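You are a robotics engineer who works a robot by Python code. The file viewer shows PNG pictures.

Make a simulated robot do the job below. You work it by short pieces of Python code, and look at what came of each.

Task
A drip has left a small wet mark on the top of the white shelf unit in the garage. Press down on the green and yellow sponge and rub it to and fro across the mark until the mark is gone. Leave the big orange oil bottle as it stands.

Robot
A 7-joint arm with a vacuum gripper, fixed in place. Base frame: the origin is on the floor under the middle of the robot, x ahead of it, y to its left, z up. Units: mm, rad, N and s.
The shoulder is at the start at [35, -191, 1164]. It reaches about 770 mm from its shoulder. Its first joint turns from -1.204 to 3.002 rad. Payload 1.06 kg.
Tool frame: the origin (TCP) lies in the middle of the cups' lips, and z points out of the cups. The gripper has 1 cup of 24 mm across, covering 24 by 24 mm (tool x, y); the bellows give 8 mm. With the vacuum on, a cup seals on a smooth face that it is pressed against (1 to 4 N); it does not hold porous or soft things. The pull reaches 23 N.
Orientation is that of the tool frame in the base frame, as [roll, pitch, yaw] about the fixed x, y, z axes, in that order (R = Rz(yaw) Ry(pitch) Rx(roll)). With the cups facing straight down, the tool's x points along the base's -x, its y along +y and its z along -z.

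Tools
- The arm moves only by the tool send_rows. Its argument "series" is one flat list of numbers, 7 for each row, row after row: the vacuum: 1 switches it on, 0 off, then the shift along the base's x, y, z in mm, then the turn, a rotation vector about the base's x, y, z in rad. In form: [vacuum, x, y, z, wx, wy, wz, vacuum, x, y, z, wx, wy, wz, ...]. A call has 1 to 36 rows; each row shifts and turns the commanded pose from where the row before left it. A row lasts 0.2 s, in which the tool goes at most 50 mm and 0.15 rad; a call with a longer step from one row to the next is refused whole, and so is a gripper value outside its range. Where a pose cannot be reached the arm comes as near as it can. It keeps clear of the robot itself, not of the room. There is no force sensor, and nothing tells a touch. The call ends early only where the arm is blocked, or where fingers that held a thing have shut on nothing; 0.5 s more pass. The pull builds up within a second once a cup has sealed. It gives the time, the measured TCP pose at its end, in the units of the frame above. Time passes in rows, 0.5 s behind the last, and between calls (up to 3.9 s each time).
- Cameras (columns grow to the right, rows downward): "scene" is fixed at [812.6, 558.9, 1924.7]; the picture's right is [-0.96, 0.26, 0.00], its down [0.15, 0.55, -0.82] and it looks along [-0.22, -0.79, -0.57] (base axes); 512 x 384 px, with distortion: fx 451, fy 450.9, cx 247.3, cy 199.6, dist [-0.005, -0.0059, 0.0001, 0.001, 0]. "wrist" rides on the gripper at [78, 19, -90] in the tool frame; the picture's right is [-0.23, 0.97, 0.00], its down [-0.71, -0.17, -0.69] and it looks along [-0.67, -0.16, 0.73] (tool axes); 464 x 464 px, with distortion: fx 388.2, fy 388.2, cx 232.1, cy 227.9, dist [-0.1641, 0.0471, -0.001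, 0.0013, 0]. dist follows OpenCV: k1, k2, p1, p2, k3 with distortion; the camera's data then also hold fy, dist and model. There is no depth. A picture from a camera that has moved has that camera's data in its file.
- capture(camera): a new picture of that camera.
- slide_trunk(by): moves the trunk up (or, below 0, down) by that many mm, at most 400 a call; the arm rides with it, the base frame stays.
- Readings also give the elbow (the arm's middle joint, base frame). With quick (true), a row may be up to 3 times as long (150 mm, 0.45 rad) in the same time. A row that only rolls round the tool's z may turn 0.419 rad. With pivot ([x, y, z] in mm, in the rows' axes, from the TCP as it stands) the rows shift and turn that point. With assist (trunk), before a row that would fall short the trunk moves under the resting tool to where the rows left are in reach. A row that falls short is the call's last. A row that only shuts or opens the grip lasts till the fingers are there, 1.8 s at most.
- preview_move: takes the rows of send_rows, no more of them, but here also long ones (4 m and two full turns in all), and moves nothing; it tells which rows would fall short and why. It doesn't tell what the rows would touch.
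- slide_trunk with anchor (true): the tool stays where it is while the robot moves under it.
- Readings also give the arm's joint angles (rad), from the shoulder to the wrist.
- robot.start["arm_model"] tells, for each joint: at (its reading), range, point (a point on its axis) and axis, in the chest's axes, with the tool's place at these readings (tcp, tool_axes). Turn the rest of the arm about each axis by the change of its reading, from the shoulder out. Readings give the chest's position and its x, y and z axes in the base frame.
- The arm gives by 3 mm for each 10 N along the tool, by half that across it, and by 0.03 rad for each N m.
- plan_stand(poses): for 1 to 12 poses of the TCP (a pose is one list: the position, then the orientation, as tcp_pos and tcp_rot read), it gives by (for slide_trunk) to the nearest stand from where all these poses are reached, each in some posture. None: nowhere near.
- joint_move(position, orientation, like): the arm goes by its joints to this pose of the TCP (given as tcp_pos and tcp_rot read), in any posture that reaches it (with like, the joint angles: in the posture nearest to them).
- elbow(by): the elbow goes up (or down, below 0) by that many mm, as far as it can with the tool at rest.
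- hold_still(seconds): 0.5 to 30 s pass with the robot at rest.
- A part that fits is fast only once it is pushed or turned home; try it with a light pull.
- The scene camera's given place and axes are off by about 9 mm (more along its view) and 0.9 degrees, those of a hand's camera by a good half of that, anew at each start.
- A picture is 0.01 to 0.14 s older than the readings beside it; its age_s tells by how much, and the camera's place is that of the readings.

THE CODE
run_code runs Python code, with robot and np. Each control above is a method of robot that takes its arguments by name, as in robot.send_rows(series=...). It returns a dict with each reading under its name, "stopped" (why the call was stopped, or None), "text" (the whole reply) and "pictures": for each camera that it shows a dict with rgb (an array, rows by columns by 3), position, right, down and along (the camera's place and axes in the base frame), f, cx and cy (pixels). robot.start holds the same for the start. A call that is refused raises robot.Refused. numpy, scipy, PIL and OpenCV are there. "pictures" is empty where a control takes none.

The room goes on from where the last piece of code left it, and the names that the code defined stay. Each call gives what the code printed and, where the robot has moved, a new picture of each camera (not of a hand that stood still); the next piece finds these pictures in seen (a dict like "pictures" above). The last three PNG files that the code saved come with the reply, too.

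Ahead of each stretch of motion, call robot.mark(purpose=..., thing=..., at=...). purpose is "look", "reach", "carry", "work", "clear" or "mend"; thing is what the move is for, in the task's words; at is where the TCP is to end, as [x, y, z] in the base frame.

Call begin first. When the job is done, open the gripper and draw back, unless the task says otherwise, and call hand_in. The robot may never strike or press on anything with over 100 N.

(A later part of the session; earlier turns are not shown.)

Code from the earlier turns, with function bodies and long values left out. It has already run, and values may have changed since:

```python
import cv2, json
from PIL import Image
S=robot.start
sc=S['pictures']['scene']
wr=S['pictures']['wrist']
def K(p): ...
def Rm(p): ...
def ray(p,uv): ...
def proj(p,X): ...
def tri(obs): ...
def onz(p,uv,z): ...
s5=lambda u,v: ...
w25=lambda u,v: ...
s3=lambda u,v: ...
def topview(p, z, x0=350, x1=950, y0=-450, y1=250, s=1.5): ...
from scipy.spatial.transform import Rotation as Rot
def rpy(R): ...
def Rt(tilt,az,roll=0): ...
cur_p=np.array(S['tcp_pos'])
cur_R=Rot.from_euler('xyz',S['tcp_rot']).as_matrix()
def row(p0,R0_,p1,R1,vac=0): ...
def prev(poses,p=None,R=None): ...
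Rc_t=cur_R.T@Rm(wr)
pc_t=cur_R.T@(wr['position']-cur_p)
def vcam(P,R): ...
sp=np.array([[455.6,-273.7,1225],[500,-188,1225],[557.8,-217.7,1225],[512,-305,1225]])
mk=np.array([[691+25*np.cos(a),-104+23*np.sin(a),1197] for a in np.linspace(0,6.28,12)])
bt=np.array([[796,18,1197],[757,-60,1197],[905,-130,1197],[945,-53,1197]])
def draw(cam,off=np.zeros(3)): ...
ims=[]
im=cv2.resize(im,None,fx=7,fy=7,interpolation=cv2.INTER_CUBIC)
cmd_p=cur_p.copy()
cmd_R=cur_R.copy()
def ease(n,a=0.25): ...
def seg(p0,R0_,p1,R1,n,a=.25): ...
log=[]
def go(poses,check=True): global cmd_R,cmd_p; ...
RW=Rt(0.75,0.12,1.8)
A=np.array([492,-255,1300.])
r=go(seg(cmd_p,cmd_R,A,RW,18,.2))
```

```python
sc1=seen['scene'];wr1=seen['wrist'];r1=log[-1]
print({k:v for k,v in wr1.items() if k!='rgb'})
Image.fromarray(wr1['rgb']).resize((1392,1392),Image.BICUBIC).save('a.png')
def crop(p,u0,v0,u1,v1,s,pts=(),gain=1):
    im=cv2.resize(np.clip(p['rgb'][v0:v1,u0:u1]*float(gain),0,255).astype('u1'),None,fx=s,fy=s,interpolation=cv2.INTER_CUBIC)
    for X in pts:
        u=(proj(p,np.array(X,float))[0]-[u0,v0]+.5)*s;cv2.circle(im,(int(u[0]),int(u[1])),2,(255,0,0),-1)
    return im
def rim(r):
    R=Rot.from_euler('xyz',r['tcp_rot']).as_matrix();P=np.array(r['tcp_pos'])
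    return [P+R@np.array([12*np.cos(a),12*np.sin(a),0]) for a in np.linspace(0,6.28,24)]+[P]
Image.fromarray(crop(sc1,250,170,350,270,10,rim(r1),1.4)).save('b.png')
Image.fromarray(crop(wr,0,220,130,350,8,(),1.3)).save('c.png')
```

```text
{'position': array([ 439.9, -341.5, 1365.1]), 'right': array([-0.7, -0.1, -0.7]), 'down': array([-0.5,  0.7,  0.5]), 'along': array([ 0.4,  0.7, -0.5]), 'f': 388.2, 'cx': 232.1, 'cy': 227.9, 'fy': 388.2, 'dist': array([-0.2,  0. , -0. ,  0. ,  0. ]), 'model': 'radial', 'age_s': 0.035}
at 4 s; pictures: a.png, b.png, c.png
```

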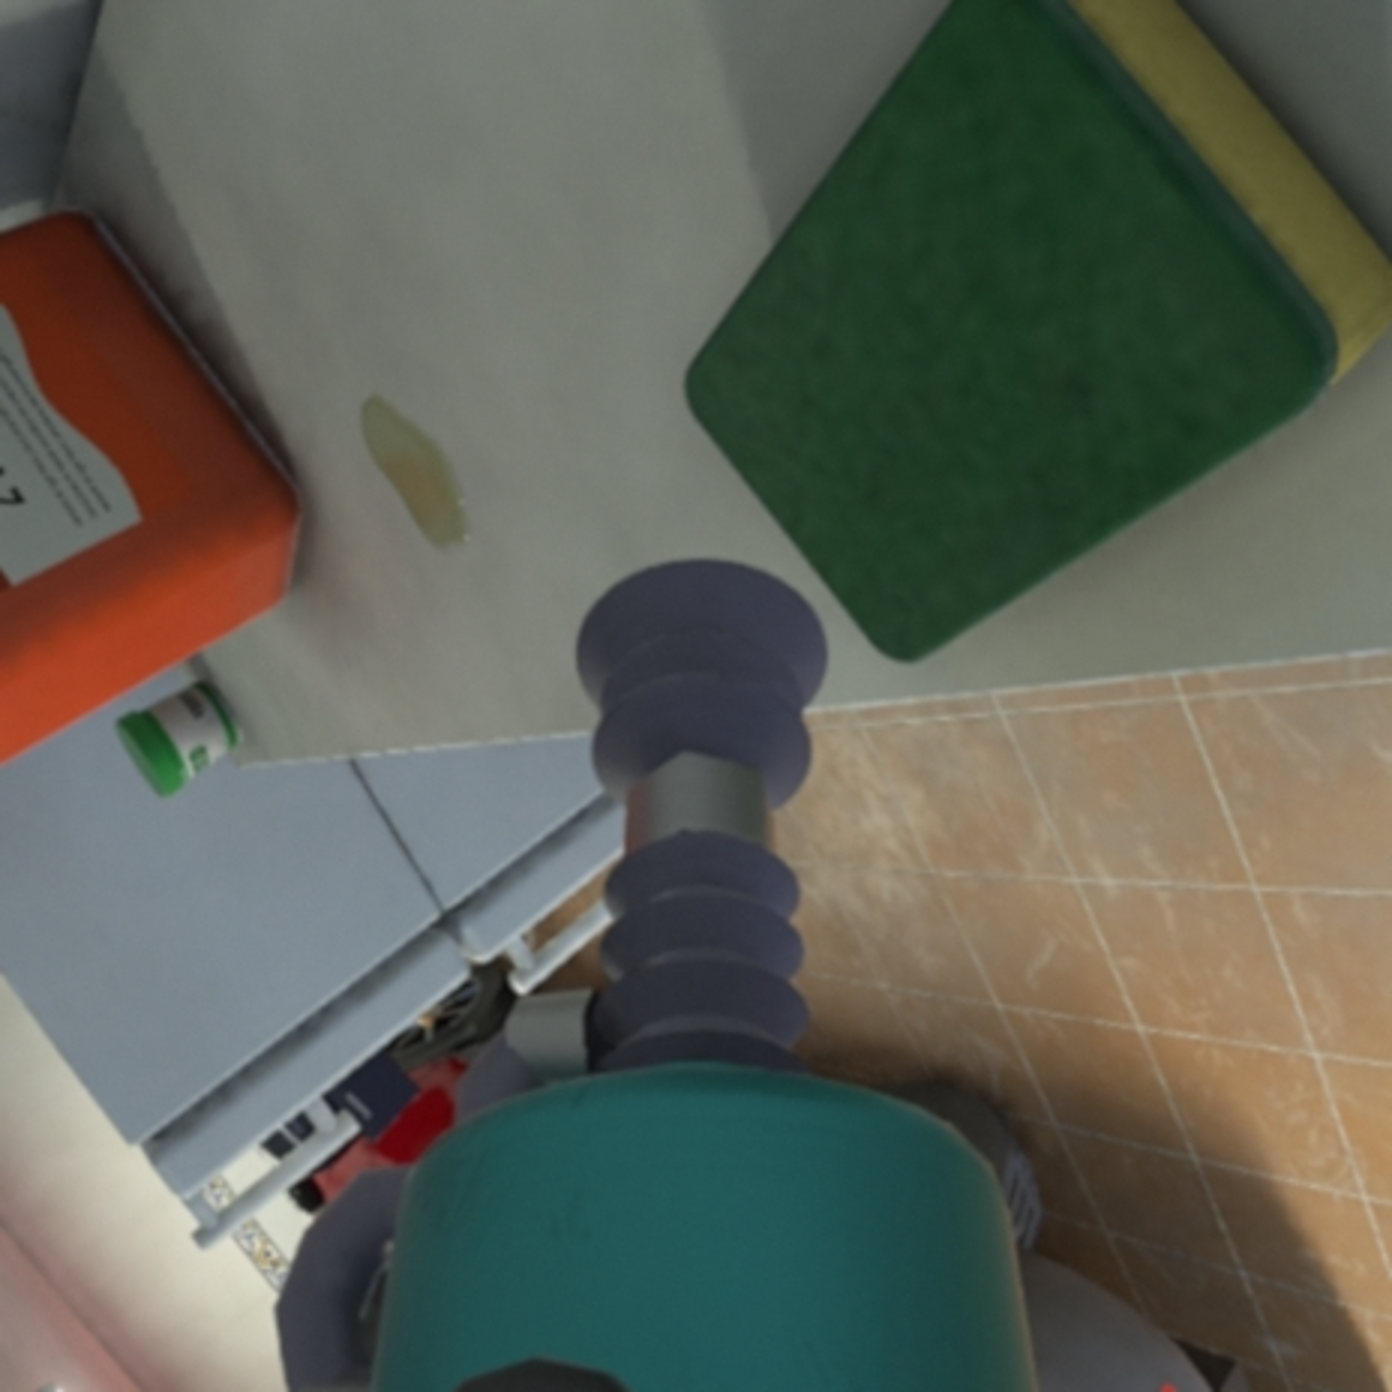

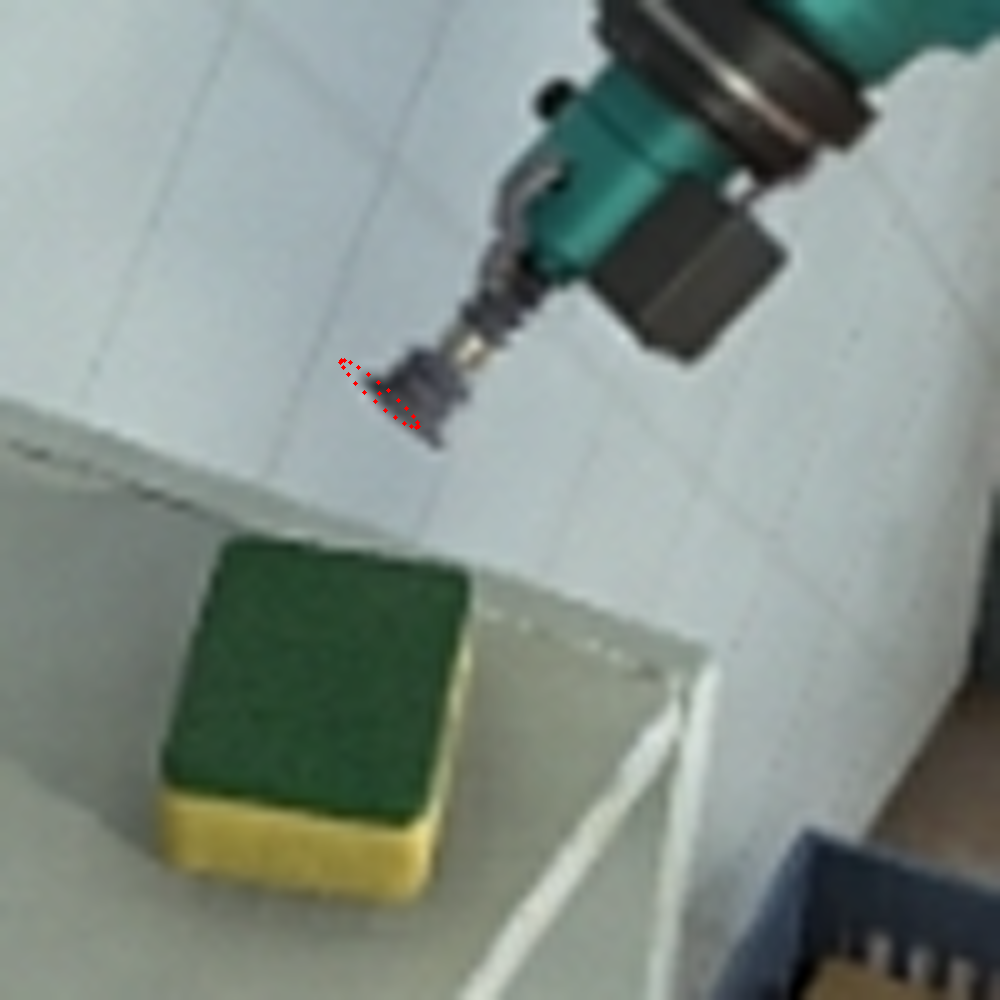

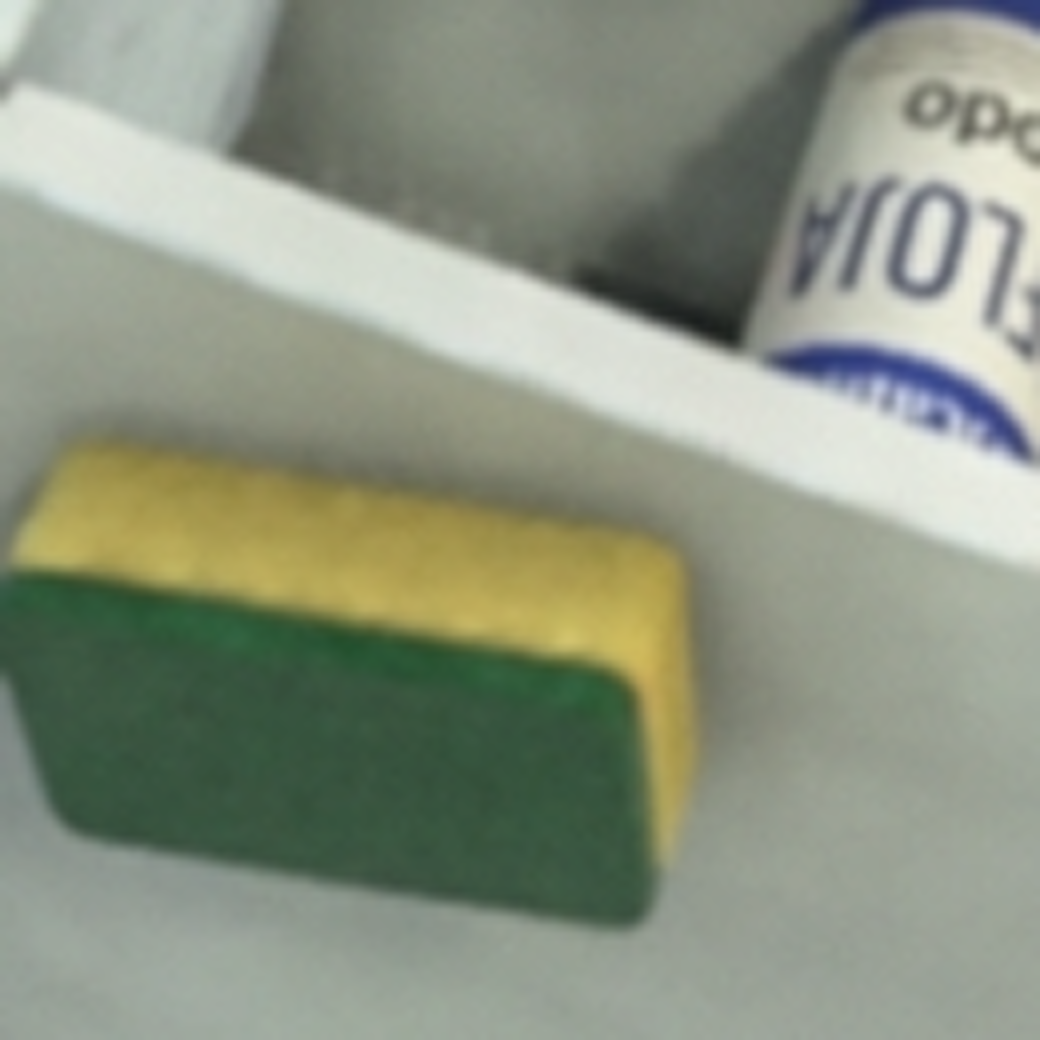

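```python
from scipy.optimize import least_squares
from scipy.spatial import ConvexHull
from scipy.ndimage import map_coordinates, gaussian_filter
def rrect(cx,cy,yaw,L,W,rad,z):
    pts=[]
    for sx,sy,a0 in [(1,1,0),(-1,1,np.pi/2),(-1,-1,np.pi),(1,-1,1.5*np.pi)]:
        for a in np.linspace(a0,a0+np.pi/2,6):
            pts.append([sx*(L/2-rad)+rad*np.cos(a),sy*(W/2-rad)+rad*np.sin(a)])
    pts=np.array(pts);c,s=np.cos(yaw),np.sin(yaw)
    return np.c_[cx+c*pts[:,0]-s*pts[:,1],cy+s*pts[:,0]+c*pts[:,1],np.full(len(pts),z)]
def und(p,uv): return cv2.undistortPointsIter(np.array(uv,float).reshape(-1,1,2),K(p),np.array(p['dist']),None,None,(3,100,1e-9))[:,0]*p['f']
def pin(p,X):
    Xc=(np.atleast_2d(X)-p['position'])@Rm(p);return Xc[:,:2]/Xc[:,2:]*p['f']
def edge(p,a,b,n=8,w=2.5):
    a=np.array(a,float);b=np.array(b,float);d=(b-a)/np.linalg.norm(b-a);nn=np.array([-d[1],d[0]])
    im=gaussian_filter(p['rgb'].astype(float),(.5,.5,0));out=[]
    ts=np.arange(-w,w+.01,.1)
    for s in np.linspace(0,1,n):
        c=a+(b-a)*s;prof=0
        for k in (-1,0,1):
            q=c+k*d+ts[:,None]*nn
            prof=prof+np.stack([map_coordinates(im[...,ch],[q[:,1],q[:,0]],order=3,mode='nearest') for ch in range(3)],1)
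        g=np.linalg.norm(np.gradient(prof,axis=0),axis=1)
        out.append(c+ts[np.argmax(g)]*nn)
    return np.array(out)
z=lambda s,u0=0,v0=0:(lambda u,v:((u+.5)/s-.5+u0,(v+.5)/s-.5+v0))
f1=z(3);fs=z(10,250,170);f0=z(8,0,220);f7=z(7,392,120)
E=[]  # view, kind, level, pts
E+=[('w1','+n','t',edge(wr1,f1(705,348),f1(940,14))),('w1','+l','t',edge(wr1,f1(705,430),f1(868,635))),('w1','-n','t',edge(wr1,f1(945,646),f1(1290,420))),
    ('w1','-l','g',edge(wr1,f1(1080,14),f1(1315,298))),('w1','-l','b',edge(wr1,f1(1188,12),f1(1378,246)))]
E+=[('w0','+n','t',edge(wr,f0(130,843),f0(570,924))),('w0','-n','g',edge(wr,f0(90,576),f0(560,660))),('w0','-n','b',edge(wr,f0(140,447),f0(610,530))),
    ('w0','-l','t',edge(wr,f0(16,705),f0(48,795),4)),('w0','+l','t',edge(wr,f0(643,750),f0(655,850),4))]
E+=[('s','+n','t',edge(sc1,fs(218,570),fs(168,750),6,1.5)),('s','-l','t',edge(sc1,fs(260,538),fs(440,567),6,1.5)),('s','+l','g',edge(sc1,fs(200,797),fs(385,826),6,1.5)),
    ('s','+l','b',edge(sc1,fs(205,873),fs(385,900),6,1.5)),('s','-n','t',edge(sc1,fs(466,620),fs(430,785),6,1.5))]
E+=[('w1','fe','b',np.vstack([edge(wr1,f1(830,709),f1(1380,651)),edge(wr1,f1(260,765),f1(570,734),5)])),('w0','fe','b',np.vstack([edge(wr,f0(40,192),f0(1000,556)),edge(wr,w25(690,854),w25(1080,970),6)])),('s','fe','b',edge(sc,s5(815,320),s5(345,990),10,1.5))]
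cupo=np.array([f1(*a) for a in [(577,660),(585,622),(610,590),(650,567),(700,558),(750,566),(790,588),(818,620),(828,657)]])
def corr(p,x,R=None,):
    d=dict(p);M=Rm(p);M2=M@Rot.from_rotvec(x[3:6]).as_matrix()
    d.update(position=p['position']+M@x[:3],right=M2[:,0],down=M2[:,1],along=M2[:,2]);return d
def linedist(c,P,Q,uv):
    a,b=pin(c,np.array([P,Q]));d=(b-a)/np.linalg.norm(b-a);q=uv-a;return q[:,0]*d[1]-q[:,1]*d[0]
def hulldist(pp,uv):
    h=ConvexHull(pp);return (uv@h.equations[:,:2].T+h.equations[:,2]).max(1)
views={'w0':wr,'w1':wr1,'s':sc}
tcpobs=[(np.array(S['tcp_pos']),f7(476,903)),(np.array(r1['tcp_pos']),fs(404,412))]
markobs=[('s',s5(356,604)),('w1',f1(416,472))]
def res(x):
    C={k:corr(v,x[0:6] if k=='s' else x[6:12]) for k,v in views.items()}
    cx,cy,yaw,L,W,zt,zg,zb,fe,fa,mx,my=x[12:24]
    l=np.array([np.cos(yaw),np.sin(yaw),0]);n=np.array([np.sin(yaw),-np.cos(yaw),0]);o=[]
    for v,k,lv,pts in E:
        zz={'t':zt,'g':zg,'b':zb}[lv];c=np.array([cx,cy,zz])
        if k=='fe':
            d=np.array([np.cos(fa),np.sin(fa),0]);P=np.array([fe,-100,zb]);Q=P+100*d
        else:
            sg=1 if k[0]=='+' else -1
            P=c+sg*(n*W/2 if k[1]=='n' else l*L/2);Q=P+20*(l if k[1]=='n' else n)
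        o+=list(linedist(C[v],P,Q,und(C[v],pts))/(1.0 if v=='s' else 1.5)/(2 if (lv=='b' and k!='fe') else 1))
    for X,uv in tcpobs: o+=list((proj(C['s'],X)[0]-uv)/.6)
    for v,uv in markobs: o+=list((proj(C[v],np.array([mx,my,zb]))[0]-uv)/1.)
    rr=Rot.from_euler('xyz',r1['tcp_rot']).as_matrix();a=np.linspace(0,6.28,60)
    o+=list(hulldist(pin(C['w1'],np.array(r1['tcp_pos'])+(rr@np.array([12*np.cos(a),12*np.sin(a),0*a])).T),und(wr1,cupo))/1.5)
    o+=list(x[0:3]/[6,6,10])+list(x[3:6]/.01)+list(x[6:9]/[3,3,5])+list(x[9:12]/.006)
    return np.array(o)
x0=np.r_[np.zeros(12),506,-246,1.09,98,65,1225,1219,1197,565,.785,691,-104]
f=least_squares(res,x0,x_scale='jac',loss='soft_l1');x=f.x
np.set_printoptions(precision=3,suppress=True)
sd=np.sqrt(np.diag(np.linalg.inv(f.jac.T@f.jac)))
print(x[:12]);print(x[12:]);print(sd[12:]);print(f.cost,len(f.fun));print(np.round(f.fun,1))
```

```text
[ -5.643 -14.691   7.576  -0.011   0.     -0.018  -0.772  -0.478   7.078
  -0.006   0.001  -0.001]
[ 510.243 -246.712    1.096   94.203   64.072 1229.971 1223.531 1199.39
  564.71     0.784  690.778 -109.492]
[0.747 0.943 0.006 1.09  0.695 1.143 1.03  1.049 0.63  0.004 1.614 1.648]
11.663311077176916 168
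[ 0.  -0.   0.   0.1  0.1  0.   0.  -0.1 -0.1 -0.1  0.  -0.  -0.1 -0.
 -0.   0.   0.3  0.1  0.1  0.1 -0.1 -0.  -0.   0.2 -0.  -0.1  0.1 -0.
  0.  -0.  -0.2 -0.2  0.1  0.2  0.2  0.2  0.2  0.2  0.2  0.2  0.1  0.1
  0.1 -0.1 -0.1 -0.   0.1  0.1 -0.  -0.   0.3  0.   0.  -0.1 -0.1  0.
 -0.3 -0.5 -0.3 -0.5 -0.3 -0.4 -0.4 -0.3 -0.3 -0.4 -0.4 -0.3  0.4  0.3
  0.4  0.3 -0.1 -0.2 -0.2 -0.2  0.  -0.  -0.  -0.   0.2 -0.   0.2 -0.1
 -0.1 -0.4 -0.2 -0.2 -0.2 -0.1 -0.3 -0.3 -0.2 -0.3 -0.5 -0.4 -0.2 -0.3
 -0.4 -0.2 -0.1 -0.2  0.9  1.1 -0.4 -0.3 -0.2 -0.2 -0.2 -0.3 -0.7 -0.6
 -0.7  0.7 -0.5  0.5  0.   0.1  0.1  0.1  0.2  0.1  0.1  0.1  0.  -0.
 -0.1  0.  -0.1 -0.1 -0.   0.1  0.1  0.   0.1  0.1  0.3  0.4  0.3 -0.
 -1.5 -0.4  0.2 -0.1 -0.2 -0.1  0.1  1.   0.3  0.   0.1  0.1 -0.  -0.2
  0.2  1.2 -0.9 -2.4  0.8 -1.1  0.  -1.8 -0.3 -0.2  1.4 -1.1  0.2 -0.2]
at 4 s; pictures: none, as the robot has not moved
```

```python
xa=x.copy()
def res2(x):
    o=res(x); k=len(o)-12-len(cupo); o[k:k+len(cupo)]-=o[k:k+len(cupo)].mean(); return o
f2=least_squares(res2,x0,x_scale='jac',loss='soft_l1');xb=f2.x
print(xb[:12]);print(xb[12:]);print(np.sqrt(np.diag(np.linalg.inv(f2.jac.T@f2.jac)))[12:],f2.cost)
x=(xa+xb)/2
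CS=lambda p:corr(p,x[:6]);CW=lambda p:corr(p,x[6:12])
Z=x[19]
for n,a in [('bottle far',(88,212)),('mid',(200,362)),('near corner',(296,490)),('nc2',(300,520)),('side',(288,596)),('mark far',(376,395)),('mark near',(452,548))]: print(n,onz(CW(wr1),f1(*a),Z))
Image.fromarray(topview(CS(sc1),Z,400,950,-350,100,2)).save('a.png');Image.fromarray(topview(CW(wr1),Z,400,950,-350,100,2)).save('b.png')
```

```text
[ -6.381 -11.449   6.512  -0.007   0.001  -0.016  -0.772  -0.862   2.908
  -0.006   0.001  -0.001]
[ 509.579 -248.934    1.095   95.52    64.88  1230.259 1223.954 1199.693
  565.504    0.783  691.582 -110.828]
[0.901 1.643 0.006 1.248 0.793 1.312 1.192 1.207 0.809 0.004 1.717 1.861] 9.870972173672564
bottle far [ 916.662 -117.929 1199.541]
mid [ 836.851  -81.98  1199.541]
near corner [ 775.585  -53.341 1199.541]
nc2 [ 777.502  -37.157 1199.541]
side [ 805.086   23.76  1199.541]
mark far [ 708.697 -130.125 1199.541]
mark near [ 675.627  -88.765 1199.541]
at 4 s; pictures: a.png, b.png
```

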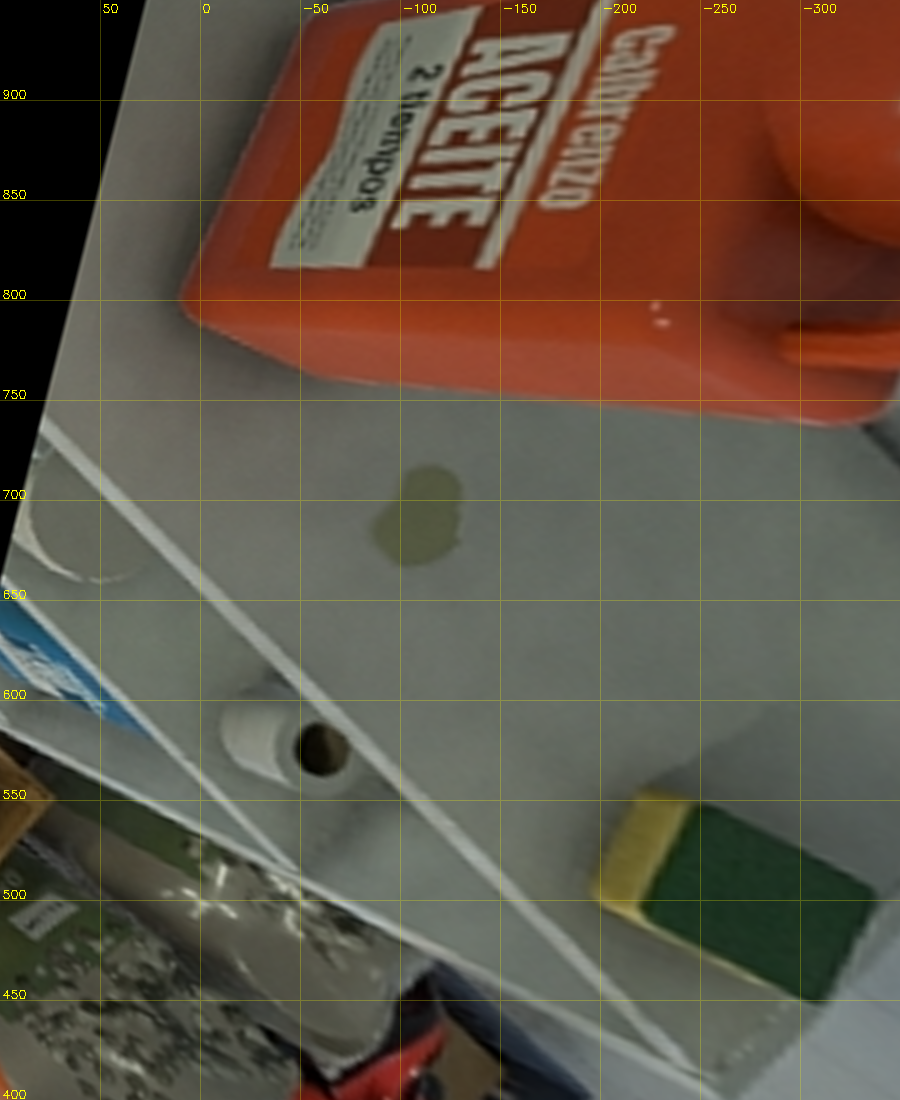

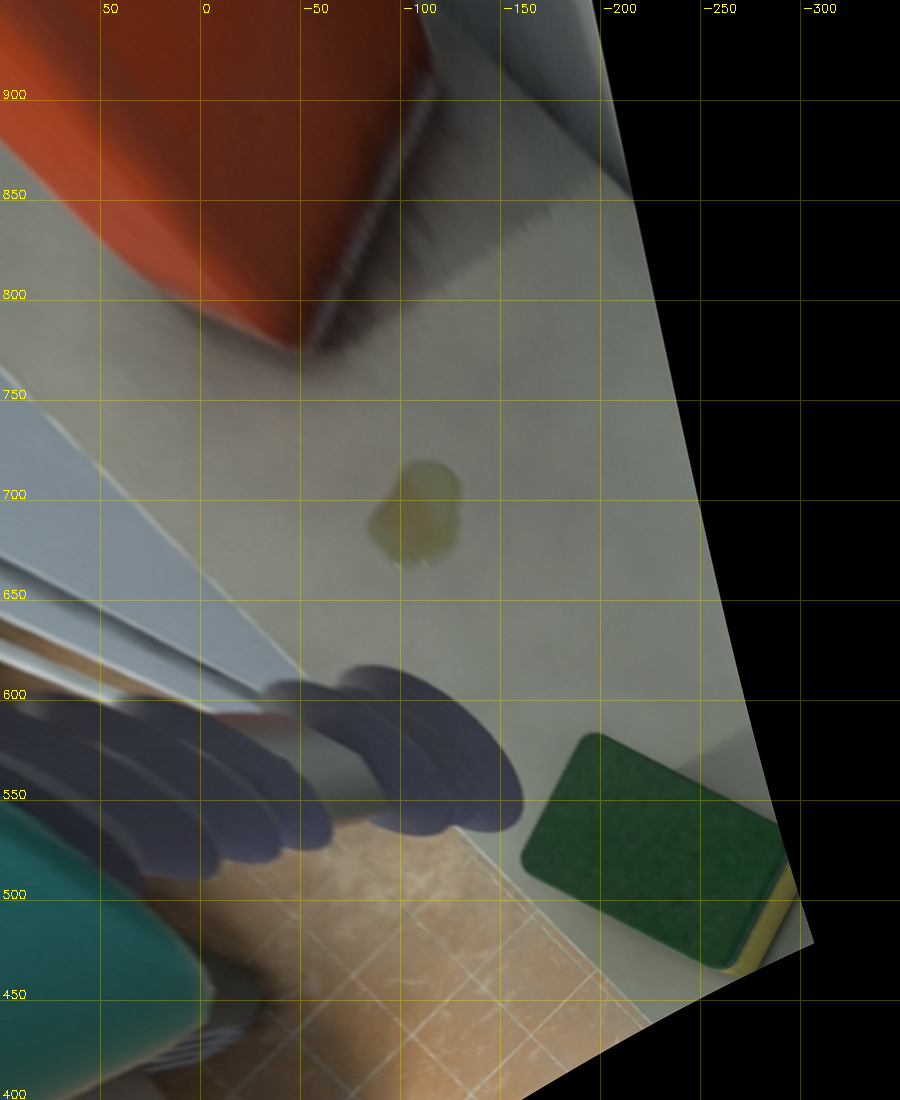

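```python
np.set_printoptions(precision=1,suppress=True)
ax=RW[:,2]
low=np.array([0,0,-1.])-ax*(-ax[2]);low=12*low/np.linalg.norm(low)
SP0=np.array([510,-247.8,1230.])
T0=SP0-low; T1=T0+8*ax+np.array([0,0,-1.])
print(ax,low,T0,T1)
def bez(P,n,prof):
    P=[np.array(p,float) for p in P];out=[]
    for s in prof:
        Q=P
        while len(Q)>1: Q=[a+(b-a)*s for a,b in zip(Q[:-1],Q[1:])]
        out.append((Q[0],RW))
    return out
poses=bez([cmd_p,T0-25*ax,T0],0,[.06,.22,.43,.63,.8,.92,1.])+[(T0+(T1-T0)*s,RW) for s in (.4,.75,1)]
robot.mark(purpose='reach',thing='green and yellow sponge',at=[float(v) for v in T1])
r=go(poses)
```

```text
[ 0.7  0.1 -0.7] [-8.7 -1.1 -8.2] [ 518.7 -246.7 1238.2] [ 524.1 -246.1 1231.3]
clock: 6.3
tcp_pos: [526.2, -244.6, 1232.5]
tcp_rot: [-2.407, -0.156, -1.286]
joint angles: [2.332, 1.011, -1.543, 1.951, 1.395, -1.367, -0.939]
elbow: [205.2, -433.5, 1247.7]
joints allow a turn about the tool's z of: [4.014, -1.92]
trunk travel left (down, up): [-450.0, 42.0]
chest position: [16.0, -0.8, 1169.8]
chest axes: [[0.9547, 0.0, -0.2977], [0.0, 1.0, -0.0001], [0.2977, 0.0, 0.9547]]
stopped None cmd [ 524.1 -246.1 1231.3] err [2.1 1.5 1.2] rot err mrad [-1.1  1.9 -4.6]
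at 6 s; pictures: scene, wrist
```

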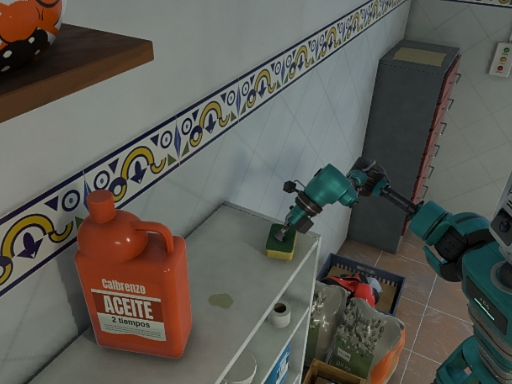

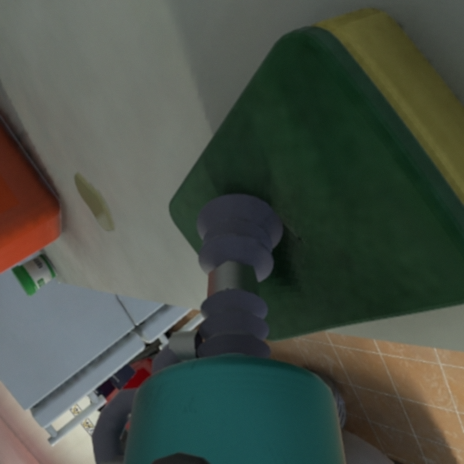

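```python
sc2=seen['scene'];wr2=seen['wrist'];r2=log[-1]
def spts(cx,cy,yaw): return list(rrect(cx,cy,yaw,95,65,6,1230))+list(rrect(cx,cy,yaw,95,65,6,1200))
Image.fromarray(crop(CW(wr2),0,0,464,464,3,spts(510,-247.8,1.095)+rim(r2)+[SP0],1.5)).save('a.png')
Image.fromarray(np.hstack([crop(CW(wr1),170,170,310,370,5,(),1.7),crop(CW(wr2),170,170,310,370,5,(),1.7)])).save('b.png')
Image.fromarray(crop(CS(sc2),250,170,350,270,10,spts(510,-247.8,1.095)+rim(r2),1.4)).save('c.png')
```

```text
at 6 s; pictures: a.png, b.png, c.png
```

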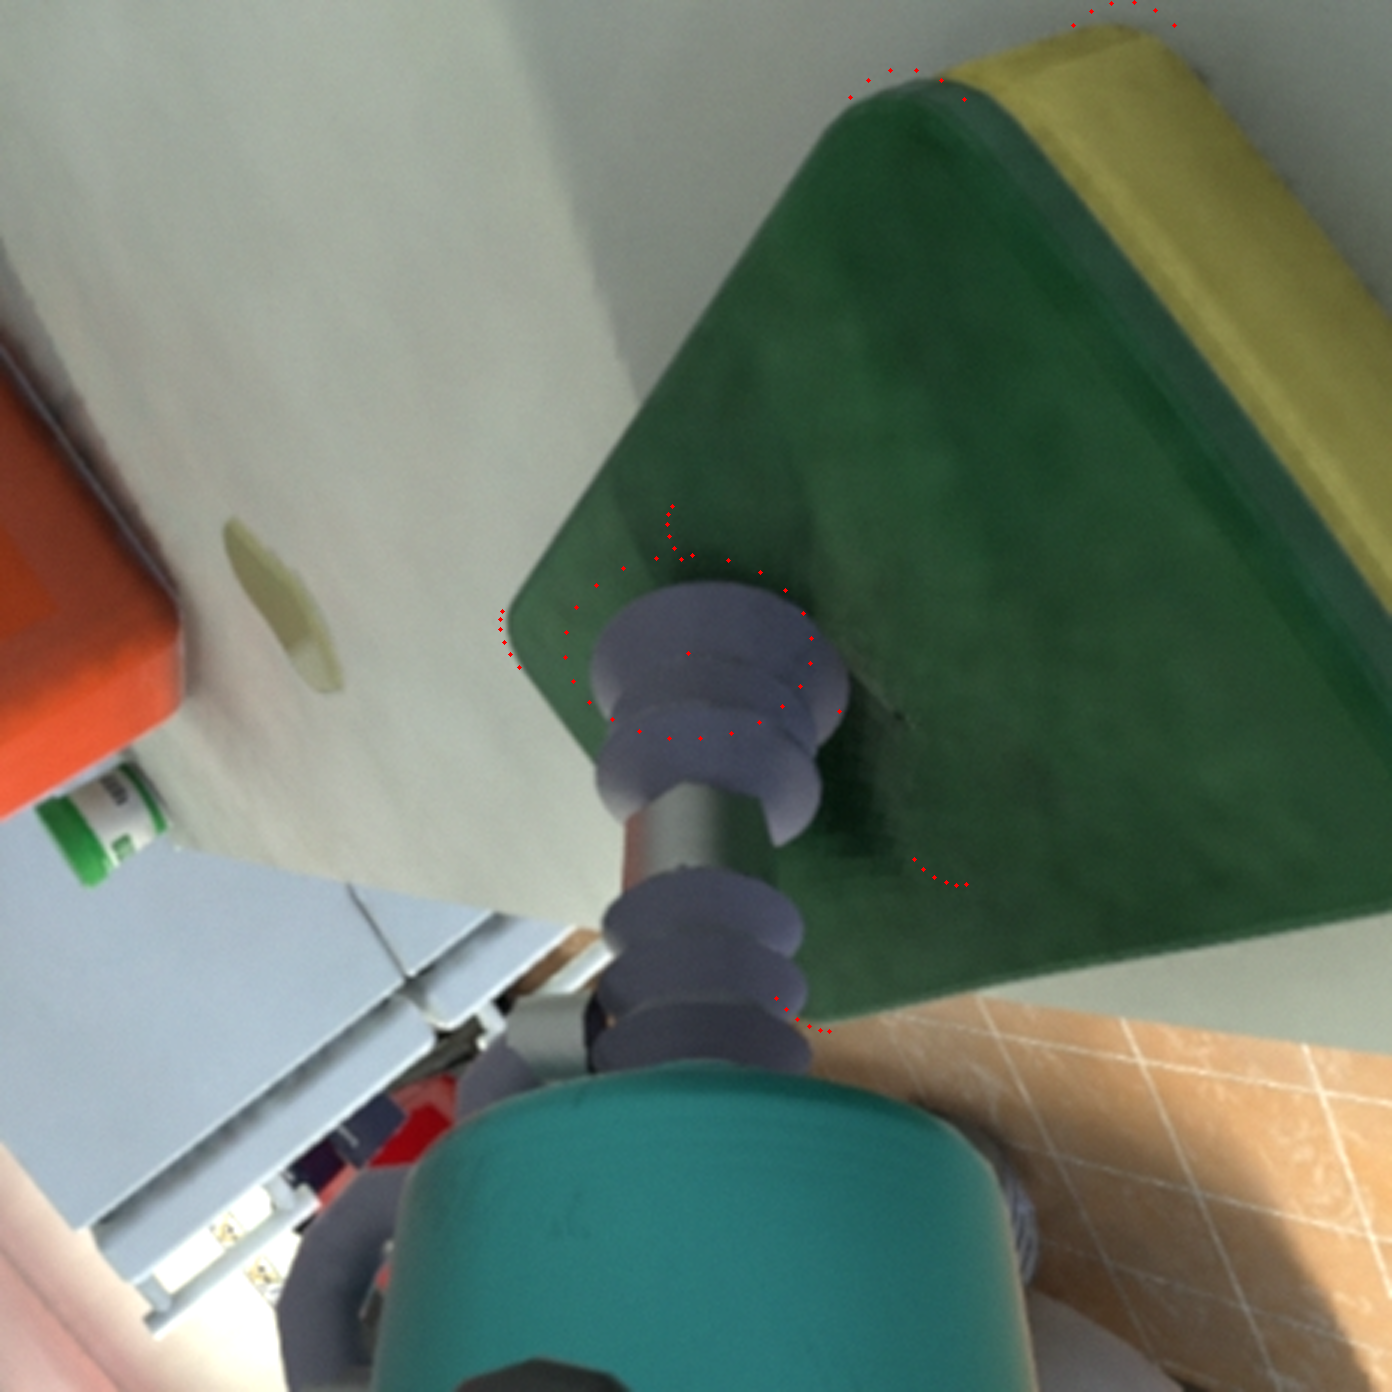

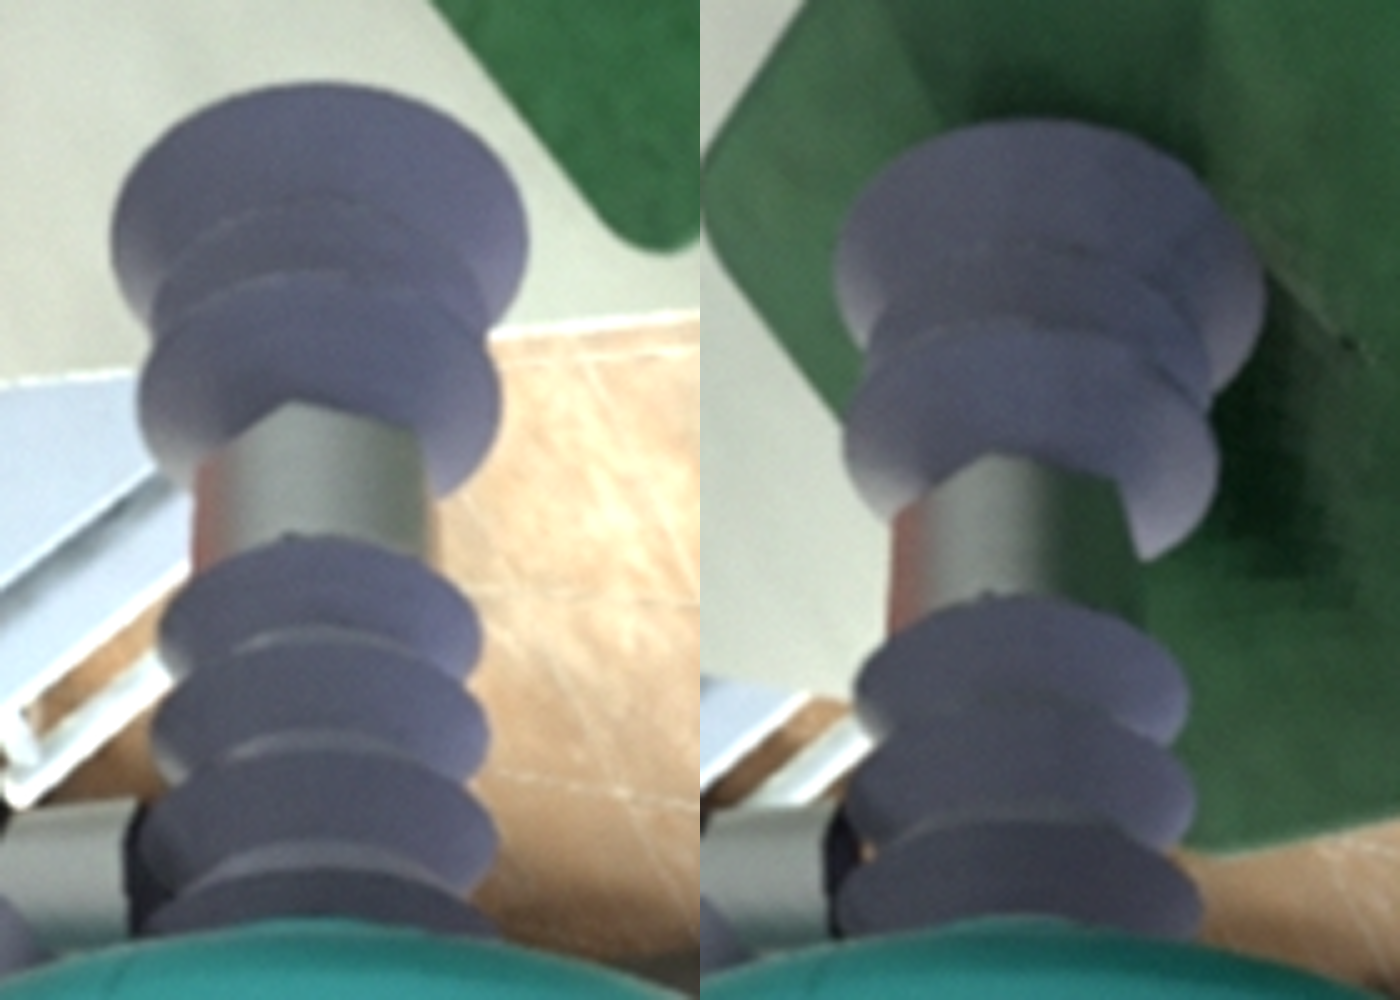

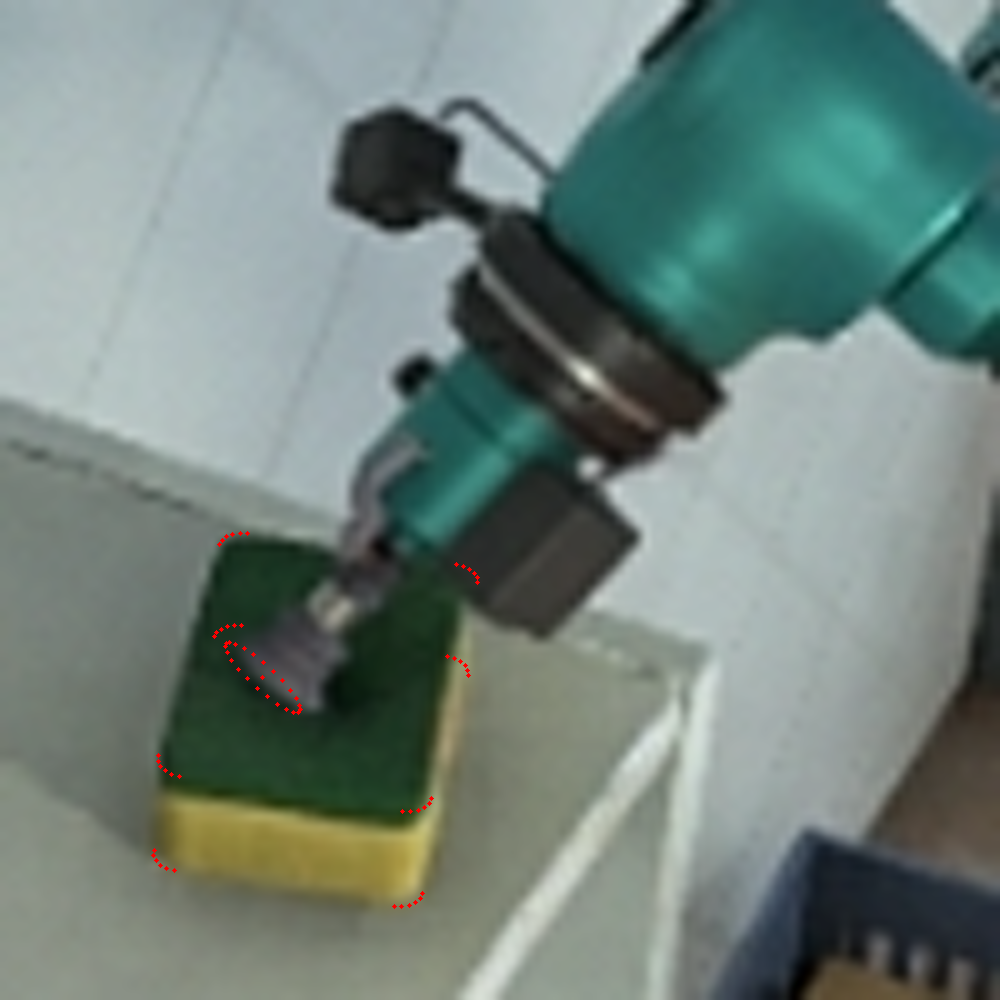

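```python
T2=T1+np.array([2,0,-5.8])
OFF=T2[:2]-SP0[:2]   # commanded TCP minus sponge centre
d=np.array([688,-135])-SP0[:2];d/=np.linalg.norm(d)
T3=T2+np.r_[d*28,0]
robot.mark(purpose='work',thing='green and yellow sponge, pressed down and slid to the wet mark',at=[704,-125,1225.5])
r=go([(T1+(T2-T1)*.55,RW),(T2,RW)]+seg(T2,RW,T3,RW,4,.3))
```

```text
clock: 8.0
tcp_pos: [549.9, -230.2, 1226.7]
tcp_rot: [-2.407, -0.156, -1.286]
joint angles: [2.297, 0.934, -1.55, 1.869, 1.363, -1.339, -0.941]
elbow: [218.8, -418.0, 1248.7]
joints allow a turn about the tool's z of: [4.014, -2.094]
trunk travel left (down, up): [-450.0, 42.0]
chest position: [15.4, 0.1, 1169.7]
chest axes: [[0.9548, 0.0, -0.2973], [0.0, 1.0, 0.0], [0.2973, 0.0, 0.9548]]
stopped None cmd [ 549.8 -231.1 1225.5] err [0.1 0.9 1.2] rot err mrad [-1.1  1.9 -4.6]
at 8 s; pictures: scene, wrist
```

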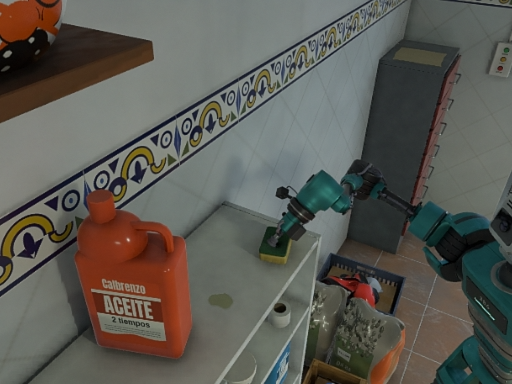

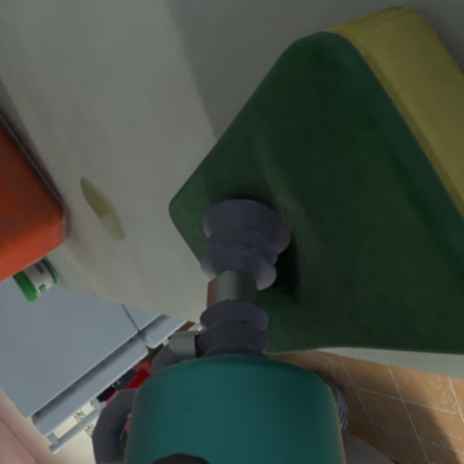

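```python
sc3=seen['scene'];wr3=seen['wrist'];r3=log[-1]
c=cmd_p[:2]-OFF
Image.fromarray(crop(CW(wr3),0,0,464,464,3,spts(c[0],c[1],1.095)+rim(r3),1.5)).save('a.png')
Image.fromarray(np.hstack([crop(CW(wr1),170,170,310,370,5,(),1.7),crop(CW(wr3),170,170,310,370,5,(),1.7)])).save('b.png')
Image.fromarray(crop(CS(sc3),240,180,340,280,10,spts(c[0],c[1],1.095)+rim(r3),1.4)).save('c.png')
```

```text
at 8 s; pictures: a.png, b.png, c.png
```

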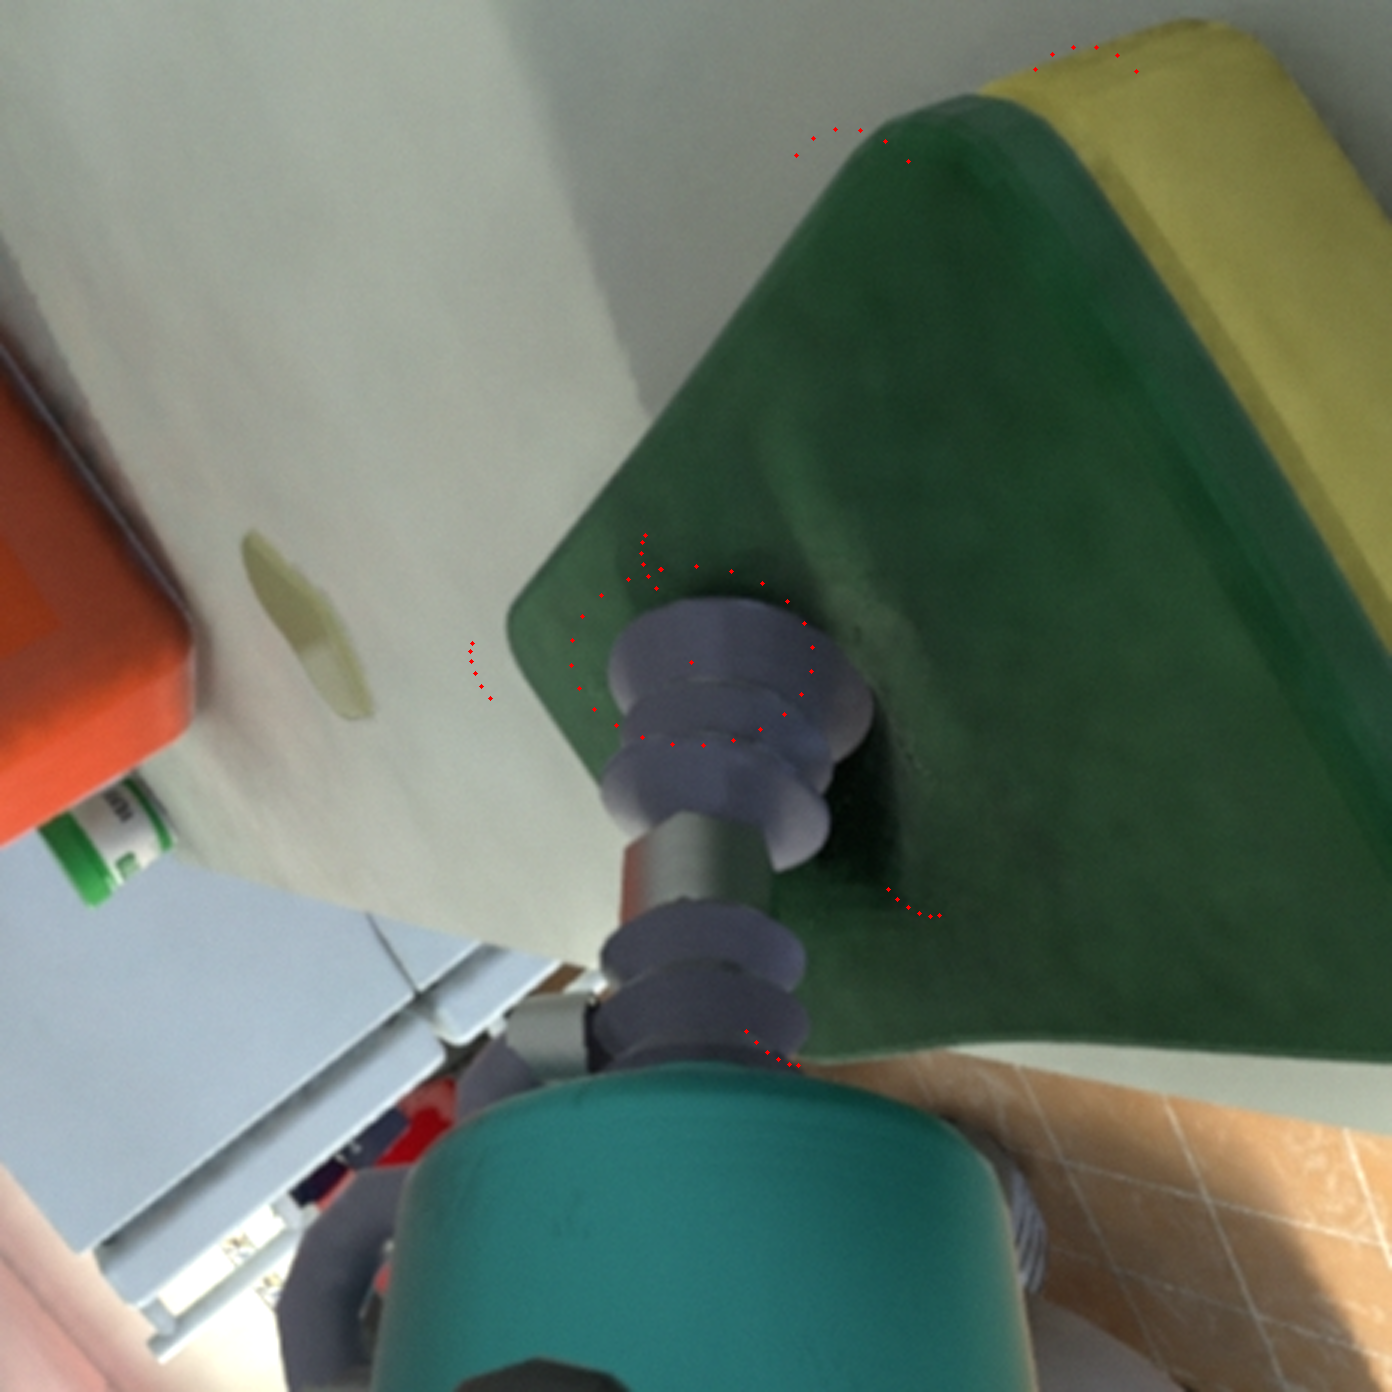

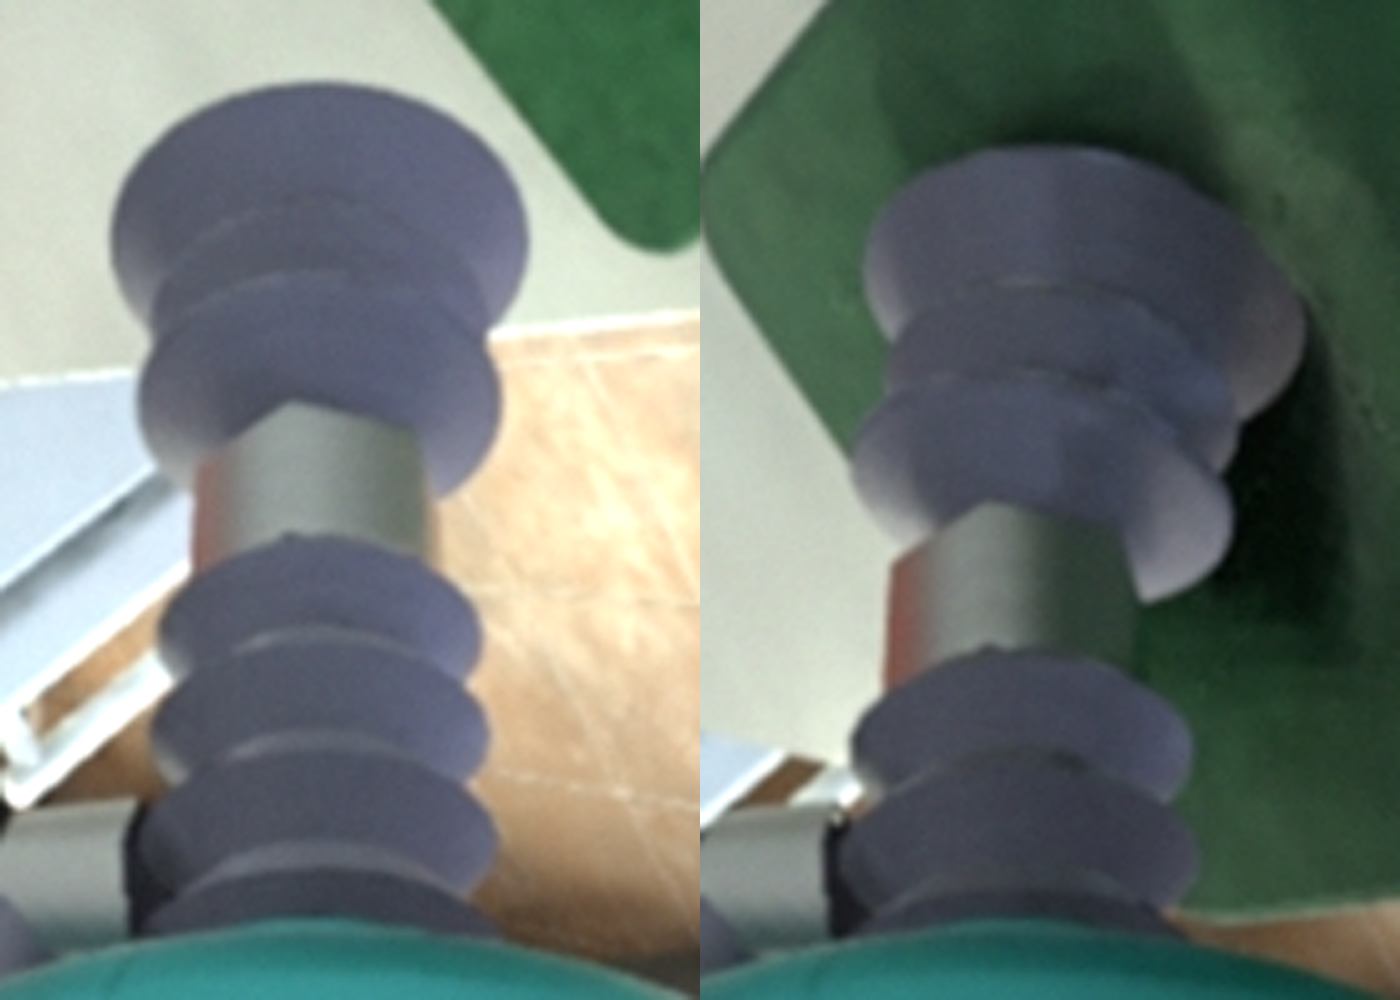

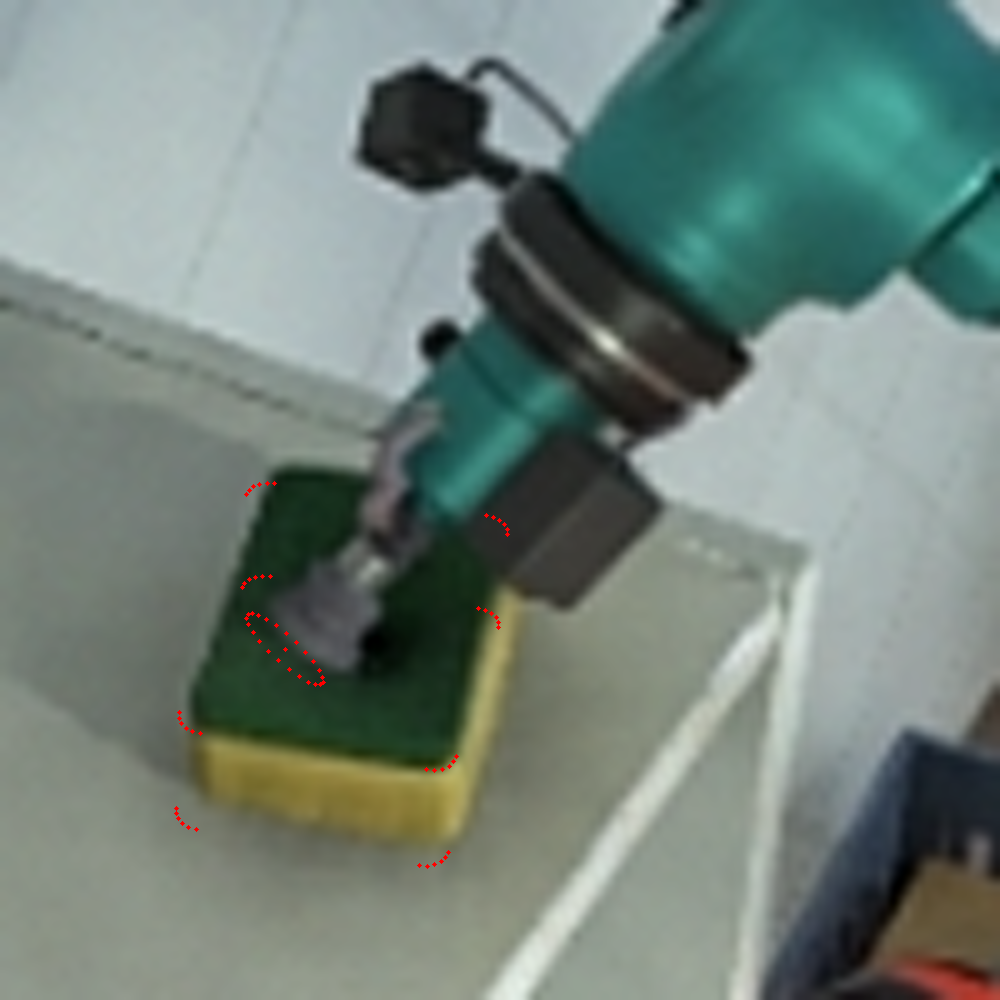

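```python
ZW=1222.5
T4=np.r_[T2[:2]+d*115,ZW]
ps=seg(cmd_p,RW,T4,RW,6,.3)
ps=[(np.r_[p[:2],ZW if i>0 else ZW+1.2],R) for i,(p,R) in enumerate(ps)]
r=go(ps)
def show():
    w=robot.capture(camera='wrist')['pictures']['wrist'];s=robot.capture(camera='scene')['pictures']['scene']
    c=cmd_p[:2]-OFF
    Image.fromarray(crop(CW(w),0,0,464,464,2,spts(c[0],c[1],1.095),1.5)).save('a.png')
    Image.fromarray(crop(CS(s),160,200,330,350,6,spts(c[0],c[1],1.095),1.4)).save('b.png')
    return s,w
sc4,wr4=show()
```

```text
clock: 9.5
tcp_pos: [622.0, -184.2, 1224.8]
tcp_rot: [-2.409, -0.158, -1.287]
joint angles: [2.25, 0.653, -1.587, 1.513, 1.34, -1.262, -1.002]
elbow: [275.9, -352.0, 1261.9]
joints allow a turn about the tool's z of: [5.061, -1.92]
trunk travel left (down, up): [-450.0, 42.0]
chest position: [13.8, 1.1, 1171.3]
chest axes: [[0.9556, 0.0, -0.2947], [0.0, 1.0, 0.0001], [0.2947, -0.0001, 0.9556]]
stopped None cmd [ 623.3 -184.5 1222.5] err [-1.3  0.3  2.3] rot err mrad [-3.6  3.3 -5.9]
at 10 s; pictures: scene, wrist, a.png, b.png
```

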